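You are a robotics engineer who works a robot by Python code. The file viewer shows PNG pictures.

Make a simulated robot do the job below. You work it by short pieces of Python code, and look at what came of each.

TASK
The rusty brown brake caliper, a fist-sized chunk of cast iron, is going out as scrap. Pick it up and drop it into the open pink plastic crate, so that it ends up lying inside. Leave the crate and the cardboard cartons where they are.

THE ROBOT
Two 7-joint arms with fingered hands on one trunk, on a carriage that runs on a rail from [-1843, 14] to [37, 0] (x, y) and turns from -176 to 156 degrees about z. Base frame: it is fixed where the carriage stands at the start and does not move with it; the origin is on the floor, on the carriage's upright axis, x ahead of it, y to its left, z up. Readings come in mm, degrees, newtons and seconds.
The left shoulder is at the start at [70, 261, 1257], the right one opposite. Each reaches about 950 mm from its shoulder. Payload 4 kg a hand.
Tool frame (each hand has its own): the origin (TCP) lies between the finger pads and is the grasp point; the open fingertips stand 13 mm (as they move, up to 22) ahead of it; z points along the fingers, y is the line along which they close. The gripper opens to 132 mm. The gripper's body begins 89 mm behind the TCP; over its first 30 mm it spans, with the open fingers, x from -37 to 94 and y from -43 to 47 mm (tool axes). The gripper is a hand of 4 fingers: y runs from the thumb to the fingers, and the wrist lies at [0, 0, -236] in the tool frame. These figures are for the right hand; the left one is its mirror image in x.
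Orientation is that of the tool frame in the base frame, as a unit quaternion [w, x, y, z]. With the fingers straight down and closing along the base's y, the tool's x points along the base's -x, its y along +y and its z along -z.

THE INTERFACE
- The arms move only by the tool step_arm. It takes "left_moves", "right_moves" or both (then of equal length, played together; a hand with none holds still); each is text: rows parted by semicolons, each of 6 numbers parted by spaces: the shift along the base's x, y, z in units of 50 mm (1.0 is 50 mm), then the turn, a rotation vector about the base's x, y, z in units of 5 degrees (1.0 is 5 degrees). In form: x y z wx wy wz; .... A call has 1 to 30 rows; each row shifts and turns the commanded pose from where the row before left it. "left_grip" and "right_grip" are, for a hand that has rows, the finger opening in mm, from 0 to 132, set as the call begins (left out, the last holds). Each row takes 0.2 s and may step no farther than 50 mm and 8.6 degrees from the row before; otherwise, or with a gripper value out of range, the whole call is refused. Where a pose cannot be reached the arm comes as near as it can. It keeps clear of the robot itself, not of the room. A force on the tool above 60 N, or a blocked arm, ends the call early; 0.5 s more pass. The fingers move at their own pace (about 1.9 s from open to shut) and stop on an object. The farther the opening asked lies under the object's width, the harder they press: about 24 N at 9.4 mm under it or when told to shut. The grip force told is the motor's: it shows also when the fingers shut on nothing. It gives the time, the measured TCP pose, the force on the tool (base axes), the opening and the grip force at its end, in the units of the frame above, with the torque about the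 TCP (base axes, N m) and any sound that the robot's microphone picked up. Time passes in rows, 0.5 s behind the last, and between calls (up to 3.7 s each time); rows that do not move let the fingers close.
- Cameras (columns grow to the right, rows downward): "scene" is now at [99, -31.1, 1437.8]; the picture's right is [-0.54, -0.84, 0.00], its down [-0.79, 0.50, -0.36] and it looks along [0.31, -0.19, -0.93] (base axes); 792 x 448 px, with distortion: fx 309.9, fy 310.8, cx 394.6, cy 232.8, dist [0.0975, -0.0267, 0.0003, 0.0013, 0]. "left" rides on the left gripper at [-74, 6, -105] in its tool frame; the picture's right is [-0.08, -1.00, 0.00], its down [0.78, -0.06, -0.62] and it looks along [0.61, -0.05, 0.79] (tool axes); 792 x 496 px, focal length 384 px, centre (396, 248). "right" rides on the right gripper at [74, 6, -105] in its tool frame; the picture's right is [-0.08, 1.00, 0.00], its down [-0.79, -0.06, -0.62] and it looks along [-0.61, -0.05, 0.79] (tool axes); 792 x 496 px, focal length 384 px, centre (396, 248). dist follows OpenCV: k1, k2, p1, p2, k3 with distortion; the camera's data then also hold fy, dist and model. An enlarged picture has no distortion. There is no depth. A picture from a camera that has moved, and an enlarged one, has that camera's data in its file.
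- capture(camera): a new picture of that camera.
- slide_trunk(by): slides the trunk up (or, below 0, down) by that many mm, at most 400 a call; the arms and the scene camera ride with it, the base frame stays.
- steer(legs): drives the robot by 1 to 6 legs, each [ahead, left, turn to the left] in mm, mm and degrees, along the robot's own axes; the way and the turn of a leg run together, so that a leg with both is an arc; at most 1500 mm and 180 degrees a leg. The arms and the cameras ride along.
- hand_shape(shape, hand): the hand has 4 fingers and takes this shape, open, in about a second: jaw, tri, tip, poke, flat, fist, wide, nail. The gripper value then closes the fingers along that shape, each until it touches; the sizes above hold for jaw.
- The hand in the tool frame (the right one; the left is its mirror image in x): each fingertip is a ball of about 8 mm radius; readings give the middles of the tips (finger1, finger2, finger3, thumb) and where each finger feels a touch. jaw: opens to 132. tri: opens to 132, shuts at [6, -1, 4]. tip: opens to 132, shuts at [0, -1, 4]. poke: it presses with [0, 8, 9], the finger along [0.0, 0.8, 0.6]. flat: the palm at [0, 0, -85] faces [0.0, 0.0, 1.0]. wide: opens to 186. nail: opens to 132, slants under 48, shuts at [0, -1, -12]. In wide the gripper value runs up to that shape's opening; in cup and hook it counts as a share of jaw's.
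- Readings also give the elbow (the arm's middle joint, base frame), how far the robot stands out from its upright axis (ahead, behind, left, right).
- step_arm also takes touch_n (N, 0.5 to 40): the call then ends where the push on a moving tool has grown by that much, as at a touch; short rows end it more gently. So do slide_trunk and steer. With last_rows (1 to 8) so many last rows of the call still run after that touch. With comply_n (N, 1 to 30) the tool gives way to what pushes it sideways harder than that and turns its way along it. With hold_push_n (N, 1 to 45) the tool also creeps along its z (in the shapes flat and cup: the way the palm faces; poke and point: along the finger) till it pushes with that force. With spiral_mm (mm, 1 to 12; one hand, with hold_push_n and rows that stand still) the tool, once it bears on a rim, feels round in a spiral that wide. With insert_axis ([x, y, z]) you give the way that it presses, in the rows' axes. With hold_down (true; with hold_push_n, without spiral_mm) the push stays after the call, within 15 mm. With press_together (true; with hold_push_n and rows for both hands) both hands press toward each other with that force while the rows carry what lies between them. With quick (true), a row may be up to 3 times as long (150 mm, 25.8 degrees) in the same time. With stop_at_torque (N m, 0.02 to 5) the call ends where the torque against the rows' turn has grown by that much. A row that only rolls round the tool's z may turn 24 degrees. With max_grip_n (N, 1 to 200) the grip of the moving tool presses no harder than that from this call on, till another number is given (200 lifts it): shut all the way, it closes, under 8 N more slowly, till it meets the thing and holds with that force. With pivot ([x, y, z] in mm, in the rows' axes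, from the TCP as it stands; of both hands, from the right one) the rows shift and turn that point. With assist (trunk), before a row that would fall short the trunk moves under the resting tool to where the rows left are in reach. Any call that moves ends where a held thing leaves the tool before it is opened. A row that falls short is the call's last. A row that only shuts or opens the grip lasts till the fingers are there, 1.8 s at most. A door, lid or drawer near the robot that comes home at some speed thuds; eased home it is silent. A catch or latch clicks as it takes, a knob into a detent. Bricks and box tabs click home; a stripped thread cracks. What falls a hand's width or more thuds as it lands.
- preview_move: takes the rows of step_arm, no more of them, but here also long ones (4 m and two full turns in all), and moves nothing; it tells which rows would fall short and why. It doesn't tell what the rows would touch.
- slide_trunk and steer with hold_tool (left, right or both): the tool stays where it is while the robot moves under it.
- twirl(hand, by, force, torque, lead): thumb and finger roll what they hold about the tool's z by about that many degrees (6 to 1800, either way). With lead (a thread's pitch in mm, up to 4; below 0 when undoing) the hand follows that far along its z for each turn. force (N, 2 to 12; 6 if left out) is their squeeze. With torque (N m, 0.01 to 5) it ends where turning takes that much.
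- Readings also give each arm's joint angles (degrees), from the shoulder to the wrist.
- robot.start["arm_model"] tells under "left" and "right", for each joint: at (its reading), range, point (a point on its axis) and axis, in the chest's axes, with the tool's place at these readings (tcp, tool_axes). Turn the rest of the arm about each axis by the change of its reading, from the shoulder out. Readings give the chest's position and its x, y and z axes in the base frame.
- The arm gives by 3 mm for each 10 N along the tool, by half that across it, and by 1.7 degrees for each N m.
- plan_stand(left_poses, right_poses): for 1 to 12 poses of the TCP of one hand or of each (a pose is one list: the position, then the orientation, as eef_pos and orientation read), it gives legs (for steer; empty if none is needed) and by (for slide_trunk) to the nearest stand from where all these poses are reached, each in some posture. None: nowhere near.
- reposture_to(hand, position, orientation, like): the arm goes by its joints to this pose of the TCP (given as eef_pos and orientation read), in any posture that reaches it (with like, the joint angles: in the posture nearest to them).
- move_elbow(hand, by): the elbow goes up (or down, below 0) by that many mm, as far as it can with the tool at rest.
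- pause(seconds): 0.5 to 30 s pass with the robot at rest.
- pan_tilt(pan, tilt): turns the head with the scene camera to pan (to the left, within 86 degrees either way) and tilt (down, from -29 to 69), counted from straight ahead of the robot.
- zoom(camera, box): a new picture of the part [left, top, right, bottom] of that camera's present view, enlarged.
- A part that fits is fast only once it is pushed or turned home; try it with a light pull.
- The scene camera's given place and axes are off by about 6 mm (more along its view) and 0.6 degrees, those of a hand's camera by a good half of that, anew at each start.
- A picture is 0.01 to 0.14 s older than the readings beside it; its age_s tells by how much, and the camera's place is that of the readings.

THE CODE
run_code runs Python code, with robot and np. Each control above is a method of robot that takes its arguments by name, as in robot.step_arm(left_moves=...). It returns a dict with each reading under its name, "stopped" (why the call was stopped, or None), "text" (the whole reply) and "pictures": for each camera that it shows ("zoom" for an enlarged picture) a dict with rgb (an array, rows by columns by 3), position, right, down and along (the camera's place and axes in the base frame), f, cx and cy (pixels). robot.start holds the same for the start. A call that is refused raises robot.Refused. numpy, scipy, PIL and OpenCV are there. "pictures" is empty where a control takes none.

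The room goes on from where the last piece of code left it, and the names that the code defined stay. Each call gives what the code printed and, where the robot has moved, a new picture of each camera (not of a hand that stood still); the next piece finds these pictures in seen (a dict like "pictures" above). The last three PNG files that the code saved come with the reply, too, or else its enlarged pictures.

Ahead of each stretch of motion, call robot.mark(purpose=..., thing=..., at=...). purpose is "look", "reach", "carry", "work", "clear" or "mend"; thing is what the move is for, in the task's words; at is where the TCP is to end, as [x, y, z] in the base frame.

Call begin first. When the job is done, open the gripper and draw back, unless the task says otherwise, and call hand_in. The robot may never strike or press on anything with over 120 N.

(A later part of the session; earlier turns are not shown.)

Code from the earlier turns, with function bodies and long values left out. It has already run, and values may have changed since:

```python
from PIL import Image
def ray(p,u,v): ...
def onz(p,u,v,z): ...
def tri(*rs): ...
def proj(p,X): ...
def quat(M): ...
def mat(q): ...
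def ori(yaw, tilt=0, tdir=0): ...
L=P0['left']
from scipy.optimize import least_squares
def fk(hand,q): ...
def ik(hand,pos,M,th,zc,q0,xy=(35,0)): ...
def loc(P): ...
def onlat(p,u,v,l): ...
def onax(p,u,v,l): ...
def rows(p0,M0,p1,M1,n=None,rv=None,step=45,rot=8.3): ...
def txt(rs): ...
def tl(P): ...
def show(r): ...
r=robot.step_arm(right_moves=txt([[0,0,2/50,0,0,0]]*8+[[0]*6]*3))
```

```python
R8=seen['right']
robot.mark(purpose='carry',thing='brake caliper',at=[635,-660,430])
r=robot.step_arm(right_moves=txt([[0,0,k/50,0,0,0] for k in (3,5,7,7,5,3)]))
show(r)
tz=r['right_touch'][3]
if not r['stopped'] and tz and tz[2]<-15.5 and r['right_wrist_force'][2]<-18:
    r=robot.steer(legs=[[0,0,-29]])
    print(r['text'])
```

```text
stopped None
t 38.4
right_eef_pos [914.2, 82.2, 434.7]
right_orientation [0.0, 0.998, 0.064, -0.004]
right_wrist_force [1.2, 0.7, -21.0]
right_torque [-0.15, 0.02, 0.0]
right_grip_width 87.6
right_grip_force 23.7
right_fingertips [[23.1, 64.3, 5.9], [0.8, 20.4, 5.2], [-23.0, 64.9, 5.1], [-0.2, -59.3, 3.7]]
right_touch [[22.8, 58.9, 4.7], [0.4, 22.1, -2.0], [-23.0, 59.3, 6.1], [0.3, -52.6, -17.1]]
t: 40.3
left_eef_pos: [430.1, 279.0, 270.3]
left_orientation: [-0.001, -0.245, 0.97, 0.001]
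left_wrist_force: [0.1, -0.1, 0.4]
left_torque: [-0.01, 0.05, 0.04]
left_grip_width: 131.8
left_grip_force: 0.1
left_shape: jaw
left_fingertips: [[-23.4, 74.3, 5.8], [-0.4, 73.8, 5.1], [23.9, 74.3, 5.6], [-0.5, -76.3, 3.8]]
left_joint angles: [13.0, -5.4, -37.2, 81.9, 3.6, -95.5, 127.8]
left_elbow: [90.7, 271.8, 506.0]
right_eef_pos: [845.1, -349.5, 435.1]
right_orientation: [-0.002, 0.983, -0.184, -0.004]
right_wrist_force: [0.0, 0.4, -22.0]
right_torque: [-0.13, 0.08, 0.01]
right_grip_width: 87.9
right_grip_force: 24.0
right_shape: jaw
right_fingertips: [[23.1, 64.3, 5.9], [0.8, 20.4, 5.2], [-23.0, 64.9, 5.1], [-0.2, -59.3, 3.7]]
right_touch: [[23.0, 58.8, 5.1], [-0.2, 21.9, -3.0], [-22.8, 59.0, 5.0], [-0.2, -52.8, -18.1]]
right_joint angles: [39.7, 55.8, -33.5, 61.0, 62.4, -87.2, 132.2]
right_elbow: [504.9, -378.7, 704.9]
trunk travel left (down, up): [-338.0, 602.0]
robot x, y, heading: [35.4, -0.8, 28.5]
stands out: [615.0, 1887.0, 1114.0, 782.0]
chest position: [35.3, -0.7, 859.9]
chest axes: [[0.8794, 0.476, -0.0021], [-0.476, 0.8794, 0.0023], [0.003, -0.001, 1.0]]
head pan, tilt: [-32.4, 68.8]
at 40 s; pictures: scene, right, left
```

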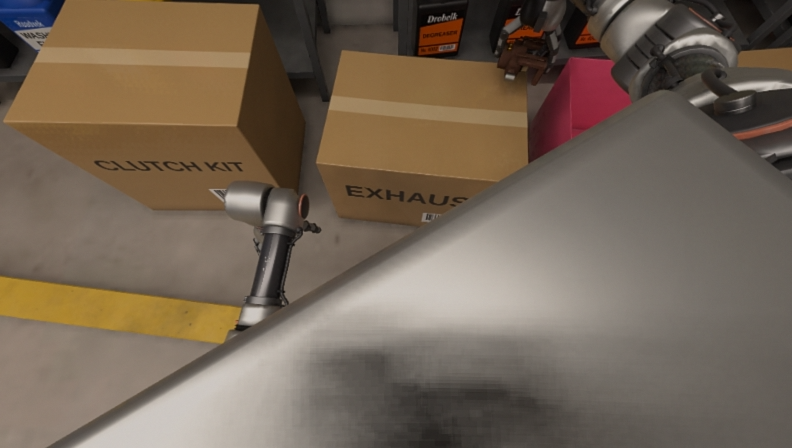

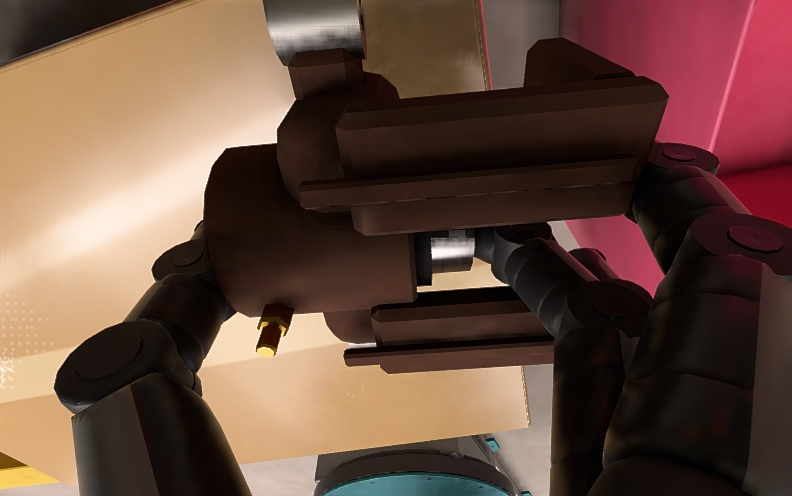

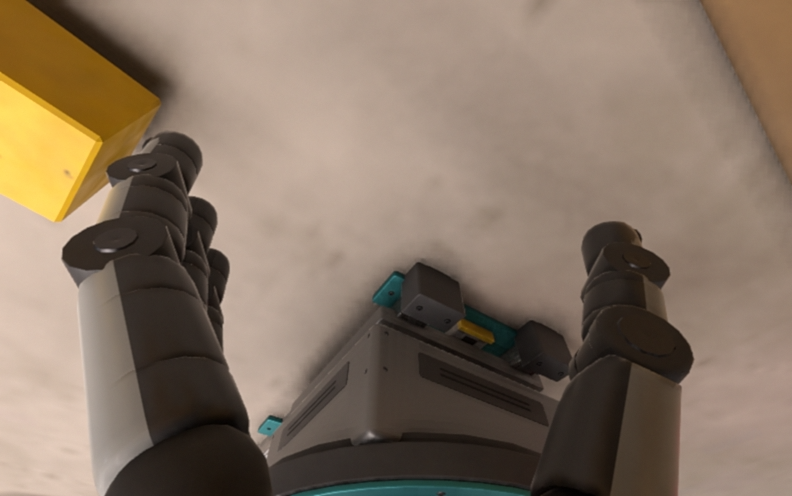

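```python
p0=np.array(r['right_eef_pos']);p1=np.array([640,-668,355.])
n=16;s=np.linspace(0,1,n+1)
sm=lambda x:(lambda y:y*y*(3-2*y))(np.clip(x,0,1))
path=np.c_[p0[0]+(p1[0]-p0[0])*sm(s/0.92),p0[1]+(p1[1]-p0[1])*sm(s/0.92),p0[2]+(p1[2]-p0[2])*sm((s-0.5)/0.5)]
rs=[list(d/50)+[0,0,0] for d in np.diff(path,axis=0)]
pv=robot.preview_move(right_moves=txt(rs))['text'];print(pv)
if pv.startswith('every row'):
    robot.mark(purpose='carry',thing='brake caliper',at=[640,-668,90])
    r=robot.step_arm(right_moves=txt(rs))
    print(r['text'])
```

```text
every row is in reach
right fingertips at the last pose, as now bent (base frame): [[638.0, -736.0, 349.0], [633.0, -687.0, 348.0], [595.0, -720.0, 349.0], [662.0, -612.0, 350.0]]
t: 44.7
left_eef_pos: [429.8, 277.7, 269.7]
left_orientation: [-0.001, -0.245, 0.97, 0.001]
left_wrist_force: [-0.7, 0.2, -0.5]
left_torque: [0.01, 0.0, -0.02]
left_grip_width: 131.8
left_grip_force: 0.2
left_shape: jaw
left_fingertips: [[-23.4, 74.3, 5.8], [-0.4, 73.8, 5.1], [23.9, 74.3, 5.6], [-0.5, -76.3, 3.8]]
left_joint angles: [13.0, -5.4, -37.3, 81.5, 3.7, -95.1, 127.8]
left_elbow: [92.4, 267.5, 507.6]
right_eef_pos: [640.5, -667.6, 355.2]
right_orientation: [-0.002, 0.983, -0.185, -0.004]
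right_wrist_force: [-0.3, 0.0, -21.3]
right_torque: [-0.09, 0.08, 0.01]
right_grip_width: 87.9
right_grip_force: 23.7
right_shape: jaw
right_fingertips: [[23.1, 64.3, 5.9], [0.3, 20.8, 5.9], [-23.0, 64.9, 5.1], [-0.2, -59.3, 3.7]]
right_touch: [[22.9, 59.2, 5.2], [0.0, 21.4, -0.9], [-23.3, 59.3, 4.2], [-0.7, -53.7, -17.8]]
right_joint angles: [-10.7, 82.3, -32.5, 54.0, 112.1, -51.4, 97.4]
right_elbow: [405.1, -511.6, 792.2]
right joints allow a turn about the tool's z of: [70.0, -270.0]
trunk travel left (down, up): [-338.0, 602.0]
robot x, y, heading: [35.4, -0.7, 28.5]
stands out: [581.0, 1888.0, 1112.0, 964.0]
chest position: [36.0, -2.3, 862.9]
chest axes: [[0.8798, 0.4754, -0.0008], [-0.4754, 0.8798, 0.0031], [0.0022, -0.0024, 1.0]]
head pan, tilt: [-32.4, 68.8]
at 45 s; pictures: scene, right
```

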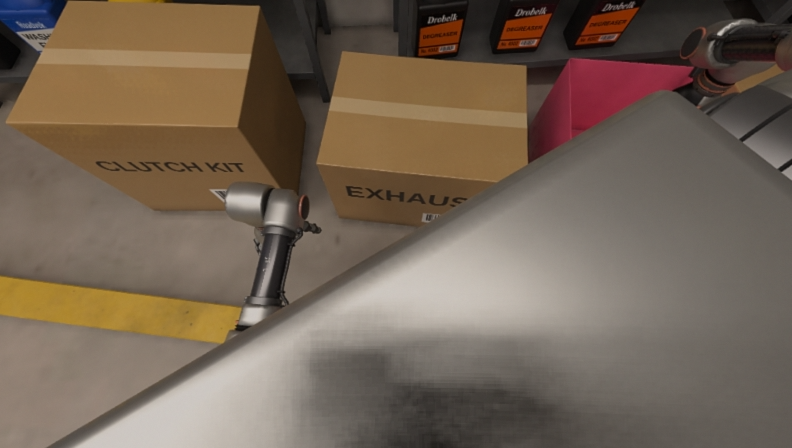

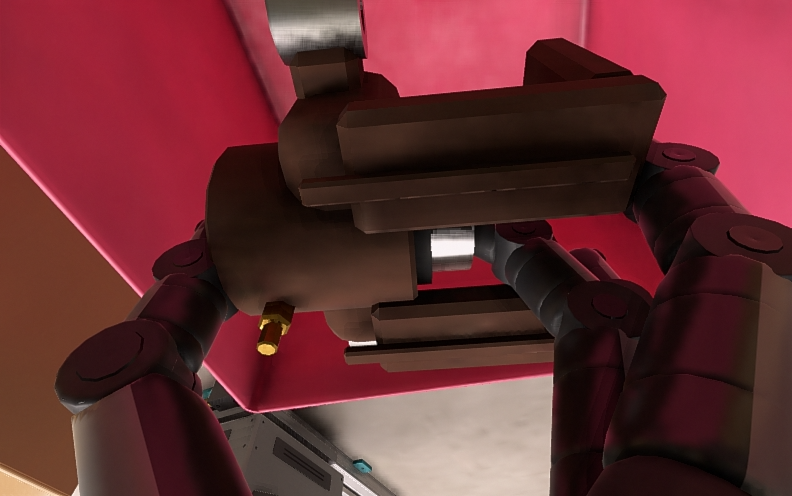

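```python
R9=seen['right']
print('rim NL',onz(R9,250,411,310),'near rim',onz(R9,550,376,310),'left rim',onz(R9,0,143,310))
NL=onz(R9,250,411,310)
if np.linalg.norm(NL[:2]-[501,-469])<25:
    robot.mark(purpose='carry',thing='brake caliper',at=[640,-668,63])
    r=robot.slide_trunk(by=-292,hold_tool='left')
    print(r['text'])
```

```text
rim NL [ 507.  -481.1  310. ] near rim [ 455.  -694.2  310. ] left rim [ 720.5 -527.   310. ]
t: 46.6
left_eef_pos: [430.0, 278.2, 270.0]
left_orientation: [0.0, -0.245, 0.97, 0.002]
left_wrist_force: [0.3, -0.3, -1.1]
left_torque: [0.01, 0.01, 0.01]
left_grip_width: 131.8
left_grip_force: 0.1
left_shape: jaw
left_fingertips: [[-23.4, 74.3, 5.8], [-0.4, 73.8, 5.1], [23.9, 74.3, 5.6], [-0.5, -76.3, 3.8]]
left_joint angles: [14.4, -6.8, -35.8, 94.8, 3.2, -110.3, 127.3]
left_elbow: [103.5, 258.7, 422.2]
left hand out of reach, approached as far as the arm can: row 1
right_eef_pos: [639.7, -668.6, 264.6]
right_orientation: [-0.002, 0.983, -0.185, -0.004]
right_wrist_force: [0.0, 0.6, -20.6]
right_torque: [-0.1, 0.05, 0.0]
right_grip_width: 87.8
right_grip_force: 24.0
right_shape: jaw
right_fingertips: [[23.1, 64.3, 5.9], [0.3, 20.8, 5.9], [-23.0, 64.9, 5.1], [-0.2, -59.3, 3.7]]
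right_touch: [[23.2, 59.3, 5.5], [-0.4, 21.7, -2.1], [-23.3, 59.1, 3.2], [0.6, -52.9, -18.1]]
right_joint angles: [-11.7, 82.4, -31.3, 54.2, 112.0, -51.5, 97.5]
right_elbow: [404.7, -514.4, 699.8]
trunk travel left (down, up): [-247.0, 693.0]
robot x, y, heading: [35.4, -0.7, 28.5]
stands out: [582.0, 1888.0, 1112.0, 964.0]
chest position: [35.1, -0.5, 770.7]
chest axes: [[0.8798, 0.4754, -0.0008], [-0.4754, 0.8798, 0.0031], [0.0022, -0.0024, 1.0]]
head pan, tilt: [-32.4, 68.8]
at 47 s; pictures: scene, right
```

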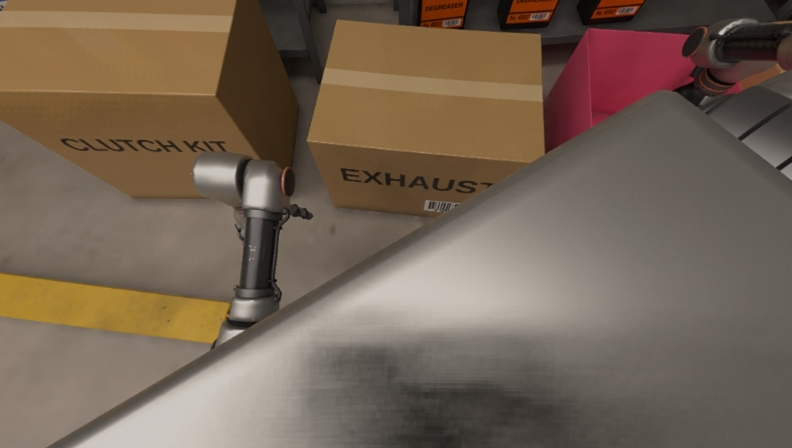

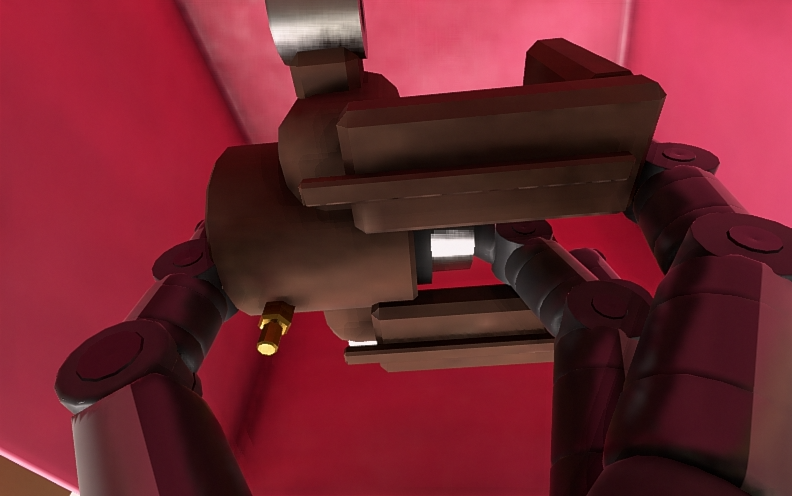

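```python
o,d=ray(L,408,290);c=o+d*(2-o[0])/d[0];print('disc centre',c,'edges',onz(L,299,288,c[2]),onz(L,518,288,c[2]),onz(L,410,215,c[2]))
rad=np.linalg.norm((onz(L,299,288,c[2])-onz(L,518,288,c[2]))[:2])/2
er=np.hypot(103.5-35,258.7);print(rad,er)
if er-60>rad:
    robot.mark(purpose='carry',thing='brake caliper',at=[640,-668,70])
    r=robot.slide_trunk(by=-195)
    print(r['text'])
```

```text
disc centre [  2.   -4.6 204.8] edges [ -9.9 219.4 204.8] [  25.5 -229.4  204.8] [185.7   9.7 204.8]
225.10915842940057 267.61528356953005
at 47 s; pictures: none, as the robot has not moved
```

```python
pts=[(299,288),(518,288),(410,215),(330,238),(490,240),(320,335),(495,338),(348,358),(462,360)]
def f(x): return [np.linalg.norm(onz(L,u,v,x[0])[:2]-x[2:4])-x[1] for u,v in pts]+[0.5*(x[2]-2),0.5*(x[3]+2)]
s=least_squares(f,[200,200,2,-2]);print(s.x,s.fun)
# left arm joints for the present pose, in the base frame
q=r['left_joint angles'];Cx=np.array(r['chest axes']).T;cp=np.array(r['chest position'])
for P in fk('left',q)[2]: print(Cx@P+cp)
a=robot.zoom(camera='scene',box=[160,130,400,400])
a=robot.capture(camera='left')
Image.fromarray(a['pictures']['left']['rgb']).save('l.png')
```

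```text
[249.4 212.6   2.8  -4.4] [ 1.4 -0.6 -0.1  2.6 -1.1 -6.4 -1.5  2.5  3.2  0.4 -1.2]
[  7.4 198.1 771.2]
[-27.4 262.4 771.5]
[  2.9 264.2 663.9]
[103.5 263.6 421.3]
[212.6 248.1 428.5]
[430.8 279.  506.3]
[430.8 279.1 451.3]
at 47 s; pictures: l.png
```

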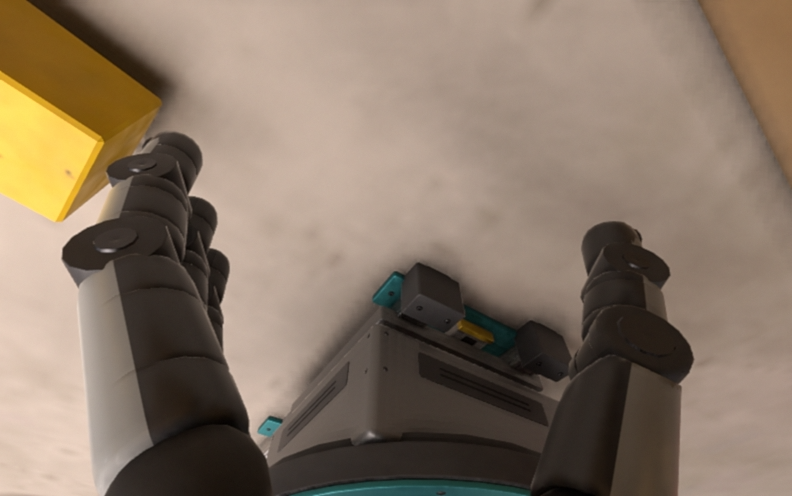

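```python
robot.mark(purpose='carry',thing='brake caliper',at=[640,-668,70])
r=robot.move_elbow(hand='left',by=50)
e=np.array(r['left_elbow']);print(r['stopped'],e,r['left_eef_pos'],r['right_eef_pos'])
if np.hypot(e[0]-35,e[1])>330:
    r=robot.slide_trunk(by=-(r['right_eef_pos'][2]-70))
    print(r['text'])
```

```text
None [120.9 417.9 465.4] [430.1, 277.9, 269.4] [639.6, -668.5, 264.3]
t: 50.7
left_eef_pos: [429.3, 278.7, 75.6]
left_orientation: [-0.001, -0.244, 0.97, 0.002]
left_wrist_force: [-0.7, -0.5, 0.6]
left_torque: [0.0, 0.01, 0.02]
left_grip_width: 131.9
left_grip_force: 0.1
left_shape: jaw
left_fingertips: [[-23.4, 74.3, 5.8], [-0.4, 73.8, 5.1], [23.9, 74.3, 5.6], [-0.5, -76.3, 3.8]]
left_joint angles: [32.4, 14.8, -64.5, 101.3, 36.0, -101.2, 157.5]
left_elbow: [121.0, 420.5, 275.0]
right_eef_pos: [639.5, -667.5, 70.3]
right_orientation: [-0.002, 0.983, -0.185, -0.004]
right_wrist_force: [-0.7, -0.3, -22.2]
right_torque: [-0.1, 0.05, 0.0]
right_grip_width: 87.8
right_grip_force: 23.9
right_shape: jaw
right_fingertips: [[23.1, 64.3, 5.9], [0.3, 20.8, 5.9], [-23.0, 64.9, 5.1], [-0.2, -59.3, 3.7]]
right_touch: [[22.8, 58.7, 5.0], [0.3, 22.1, -1.7], [-22.4, 58.9, 3.9], [-0.3, -52.2, -18.1]]
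right_joint angles: [-11.8, 82.5, -31.6, 54.5, 112.2, -51.2, 97.7]
right_elbow: [403.4, -512.3, 508.2]
trunk travel left (down, up): [-53.0, 887.0]
robot x, y, heading: [35.4, -0.7, 28.5]
stands out: [581.0, 1888.0, 1112.0, 962.0]
chest position: [35.3, -1.3, 577.3]
chest axes: [[0.8798, 0.4754, -0.0008], [-0.4754, 0.8798, 0.0032], [0.0022, -0.0025, 1.0]]
head pan, tilt: [-32.4, 68.8]
at 51 s; pictures: scene, right, left
```

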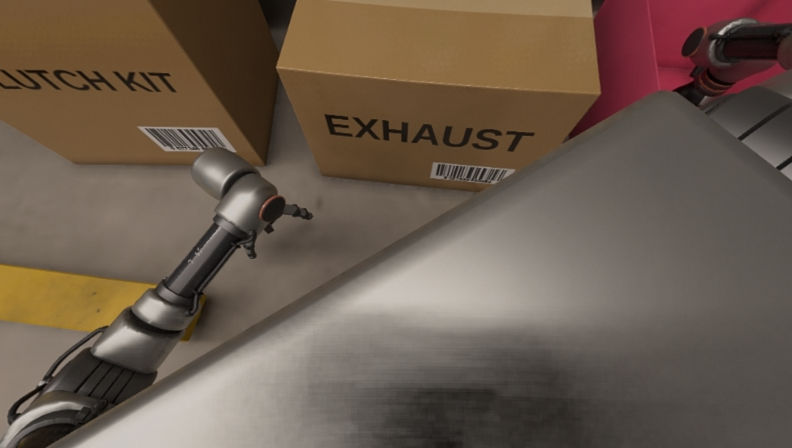

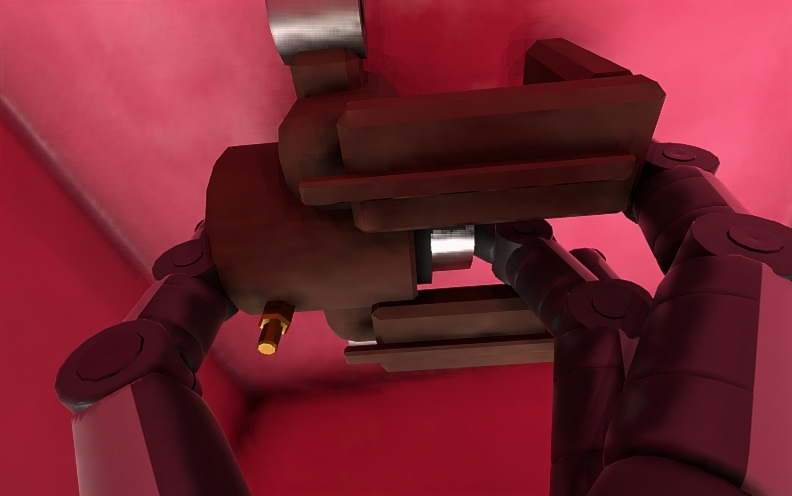

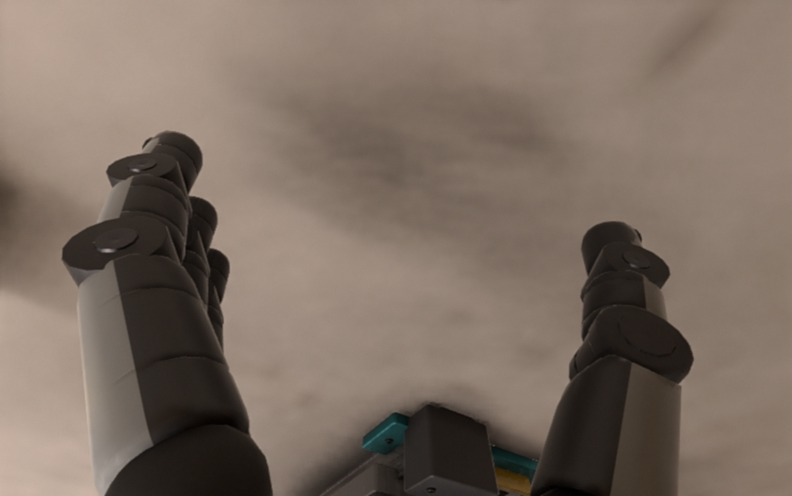

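```python
robot.mark(purpose='clear',thing='brake caliper',at=[640,-668,70])
r=robot.step_arm(right_moves='0 0 0 0 0 0; 0 0 0 0 0 0',right_grip=132)
print(r['text'])
```

```text
t: 53.0
left_eef_pos: [429.4, 278.5, 75.3]
left_orientation: [0.0, -0.246, 0.969, 0.001]
left_wrist_force: [0.1, -0.4, 0.2]
left_mean force: [-0.01, 0.0, -0.06]
left_torque: [0.03, 0.02, -0.03]
left_grip_width: 131.9
left_grip_force: 0.1
left_shape: jaw
left_fingertips: [[-23.4, 74.3, 5.8], [-0.4, 73.8, 5.1], [23.9, 74.3, 5.6], [-0.5, -76.3, 3.8]]
left_joint angles: [32.3, 14.8, -64.6, 101.3, 35.9, -101.1, 157.5]
left_elbow: [119.6, 422.2, 272.1]
right_eef_pos: [640.2, -667.6, 70.2]
right_orientation: [-0.002, 0.983, -0.185, -0.001]
right_wrist_force: [-0.7, 0.5, -0.5]
right_mean force: [-0.13, -0.08, -3.72]
right_torque: [-0.01, 0.0, 0.02]
right_grip_width: 132.4
right_grip_force: 0.1
right_shape: jaw
right_fingertips: [[23.2, 74.3, 4.3], [-0.4, 74.1, 4.7], [-23.0, 74.0, 5.4], [-0.5, -75.5, 4.0]]
right_joint angles: [-10.7, 81.5, -31.2, 53.2, 111.4, -52.0, 97.0]
right_elbow: [404.5, -515.2, 500.0]
right joints allow a turn about the tool's z of: [70.0, -270.0]
trunk travel left (down, up): [-53.0, 887.0]
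robot x, y, heading: [35.4, -0.7, 28.5]
stands out: [581.0, 1888.0, 1112.0, 964.0]
chest position: [34.0, 0.2, 577.8]
chest axes: [[0.8798, 0.4754, 0.0], [-0.4754, 0.8798, 0.0001], [0.0001, -0.0001, 1.0]]
head pan, tilt: [-32.4, 68.8]
at 53 s; pictures: scene, right
```

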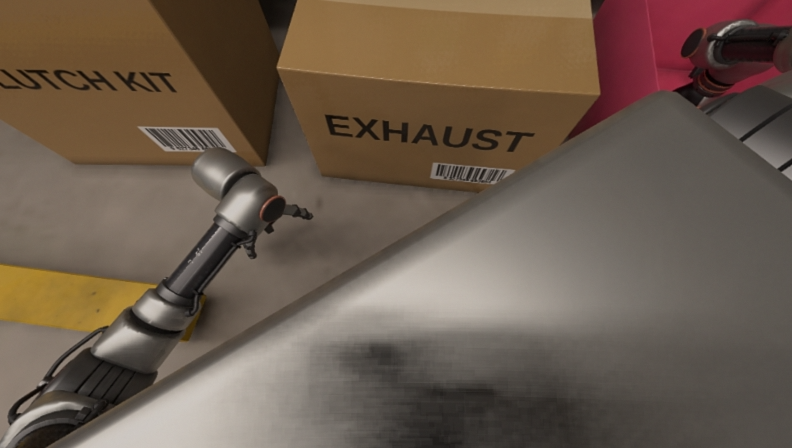

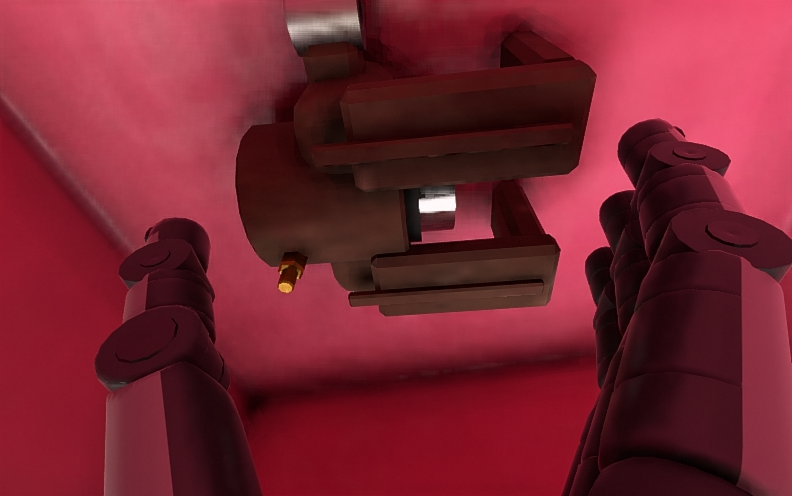

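```python
robot.mark(purpose='clear',thing='pink plastic crate',at=[640,-668,470])
r=robot.slide_trunk(by=400)
print(r['text'])
Rf=robot.capture(camera='right')['pictures']['right'];Sf=robot.capture(camera='scene')['pictures']['scene']
print('rim NL expected',proj(Rf,[507,-481,310]),'caliper',proj(Rf,[640,-668,40]))
print('scene: carton FR',proj(Sf,[912,-407,357]),'NL',proj(Sf,[620,197,357]),'crate FL',proj(Sf,[976,-572,310]))
```

```text
t: 58.5
left_eef_pos: [429.6, 278.6, 476.7]
left_orientation: [0.0, -0.246, 0.969, 0.001]
left_wrist_force: [-0.7, 0.1, -0.2]
left_torque: [-0.02, -0.03, 0.0]
left_grip_width: 131.9
left_grip_force: 0.1
left_shape: jaw
left_fingertips: [[-23.4, 74.3, 5.8], [-0.4, 73.8, 5.1], [23.9, 74.3, 5.6], [-0.5, -76.3, 3.8]]
left_joint angles: [32.5, 14.8, -64.4, 101.7, 36.1, -101.7, 157.6]
left_elbow: [123.5, 421.5, 672.1]
right_eef_pos: [638.9, -666.9, 470.7]
right_orientation: [-0.001, 0.983, -0.185, -0.002]
right_wrist_force: [-0.5, 0.5, 0.1]
right_torque: [0.01, 0.05, -0.03]
right_grip_width: 132.4
right_grip_force: 0.1
right_shape: jaw
right_fingertips: [[23.2, 74.3, 4.3], [-0.4, 74.1, 4.7], [-23.0, 74.0, 5.4], [-0.5, -75.5, 4.0]]
right_joint angles: [-11.5, 82.5, -31.7, 54.1, 112.6, -51.4, 97.2]
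right_elbow: [405.2, -511.3, 904.6]
trunk travel left (down, up): [-453.0, 487.0]
robot x, y, heading: [35.4, -0.7, 28.5]
stands out: [581.0, 1888.0, 1112.0, 963.0]
chest position: [33.3, -0.3, 971.3]
chest axes: [[0.8798, 0.4754, 0.0], [-0.4754, 0.8798, 0.0], [0.0, 0.0, 1.0]]
head pan, tilt: [-32.4, 68.8]
rim NL expected [285.5 300.7] caliper [397.1  23.7]
scene: carton FR [509.4  90.1] NL [322.6 181.3] crate FL [549.7  82.5]
at 58 s; pictures: scene, right, left
```

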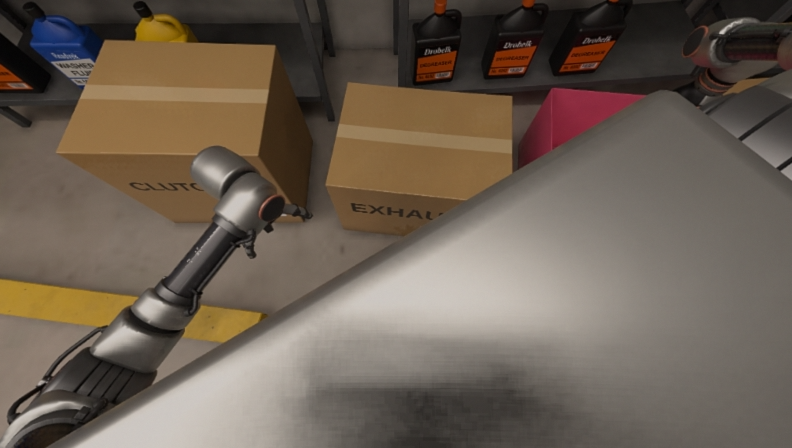

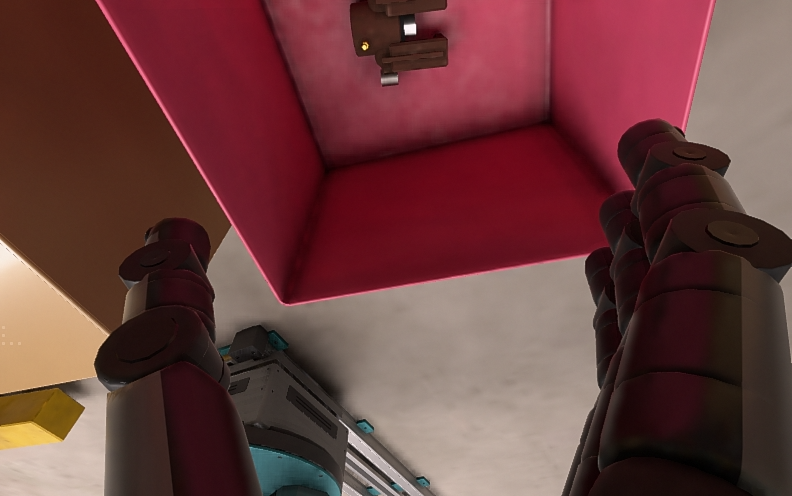

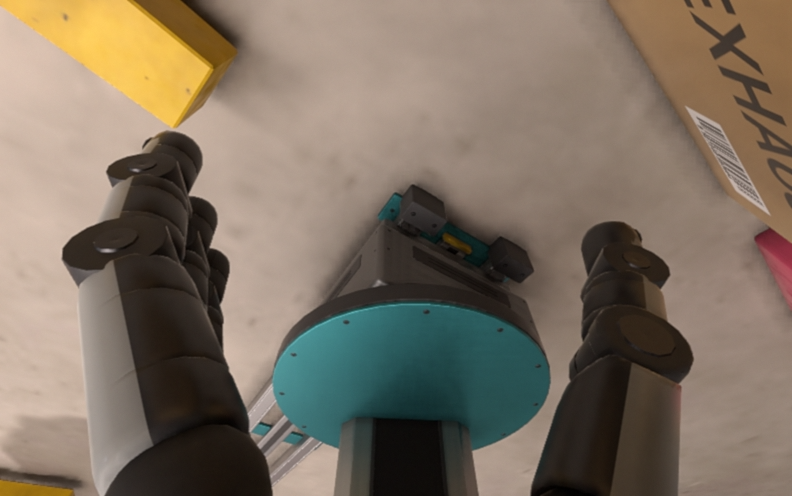

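Request:
hand_in()

```text
Handed in.
```

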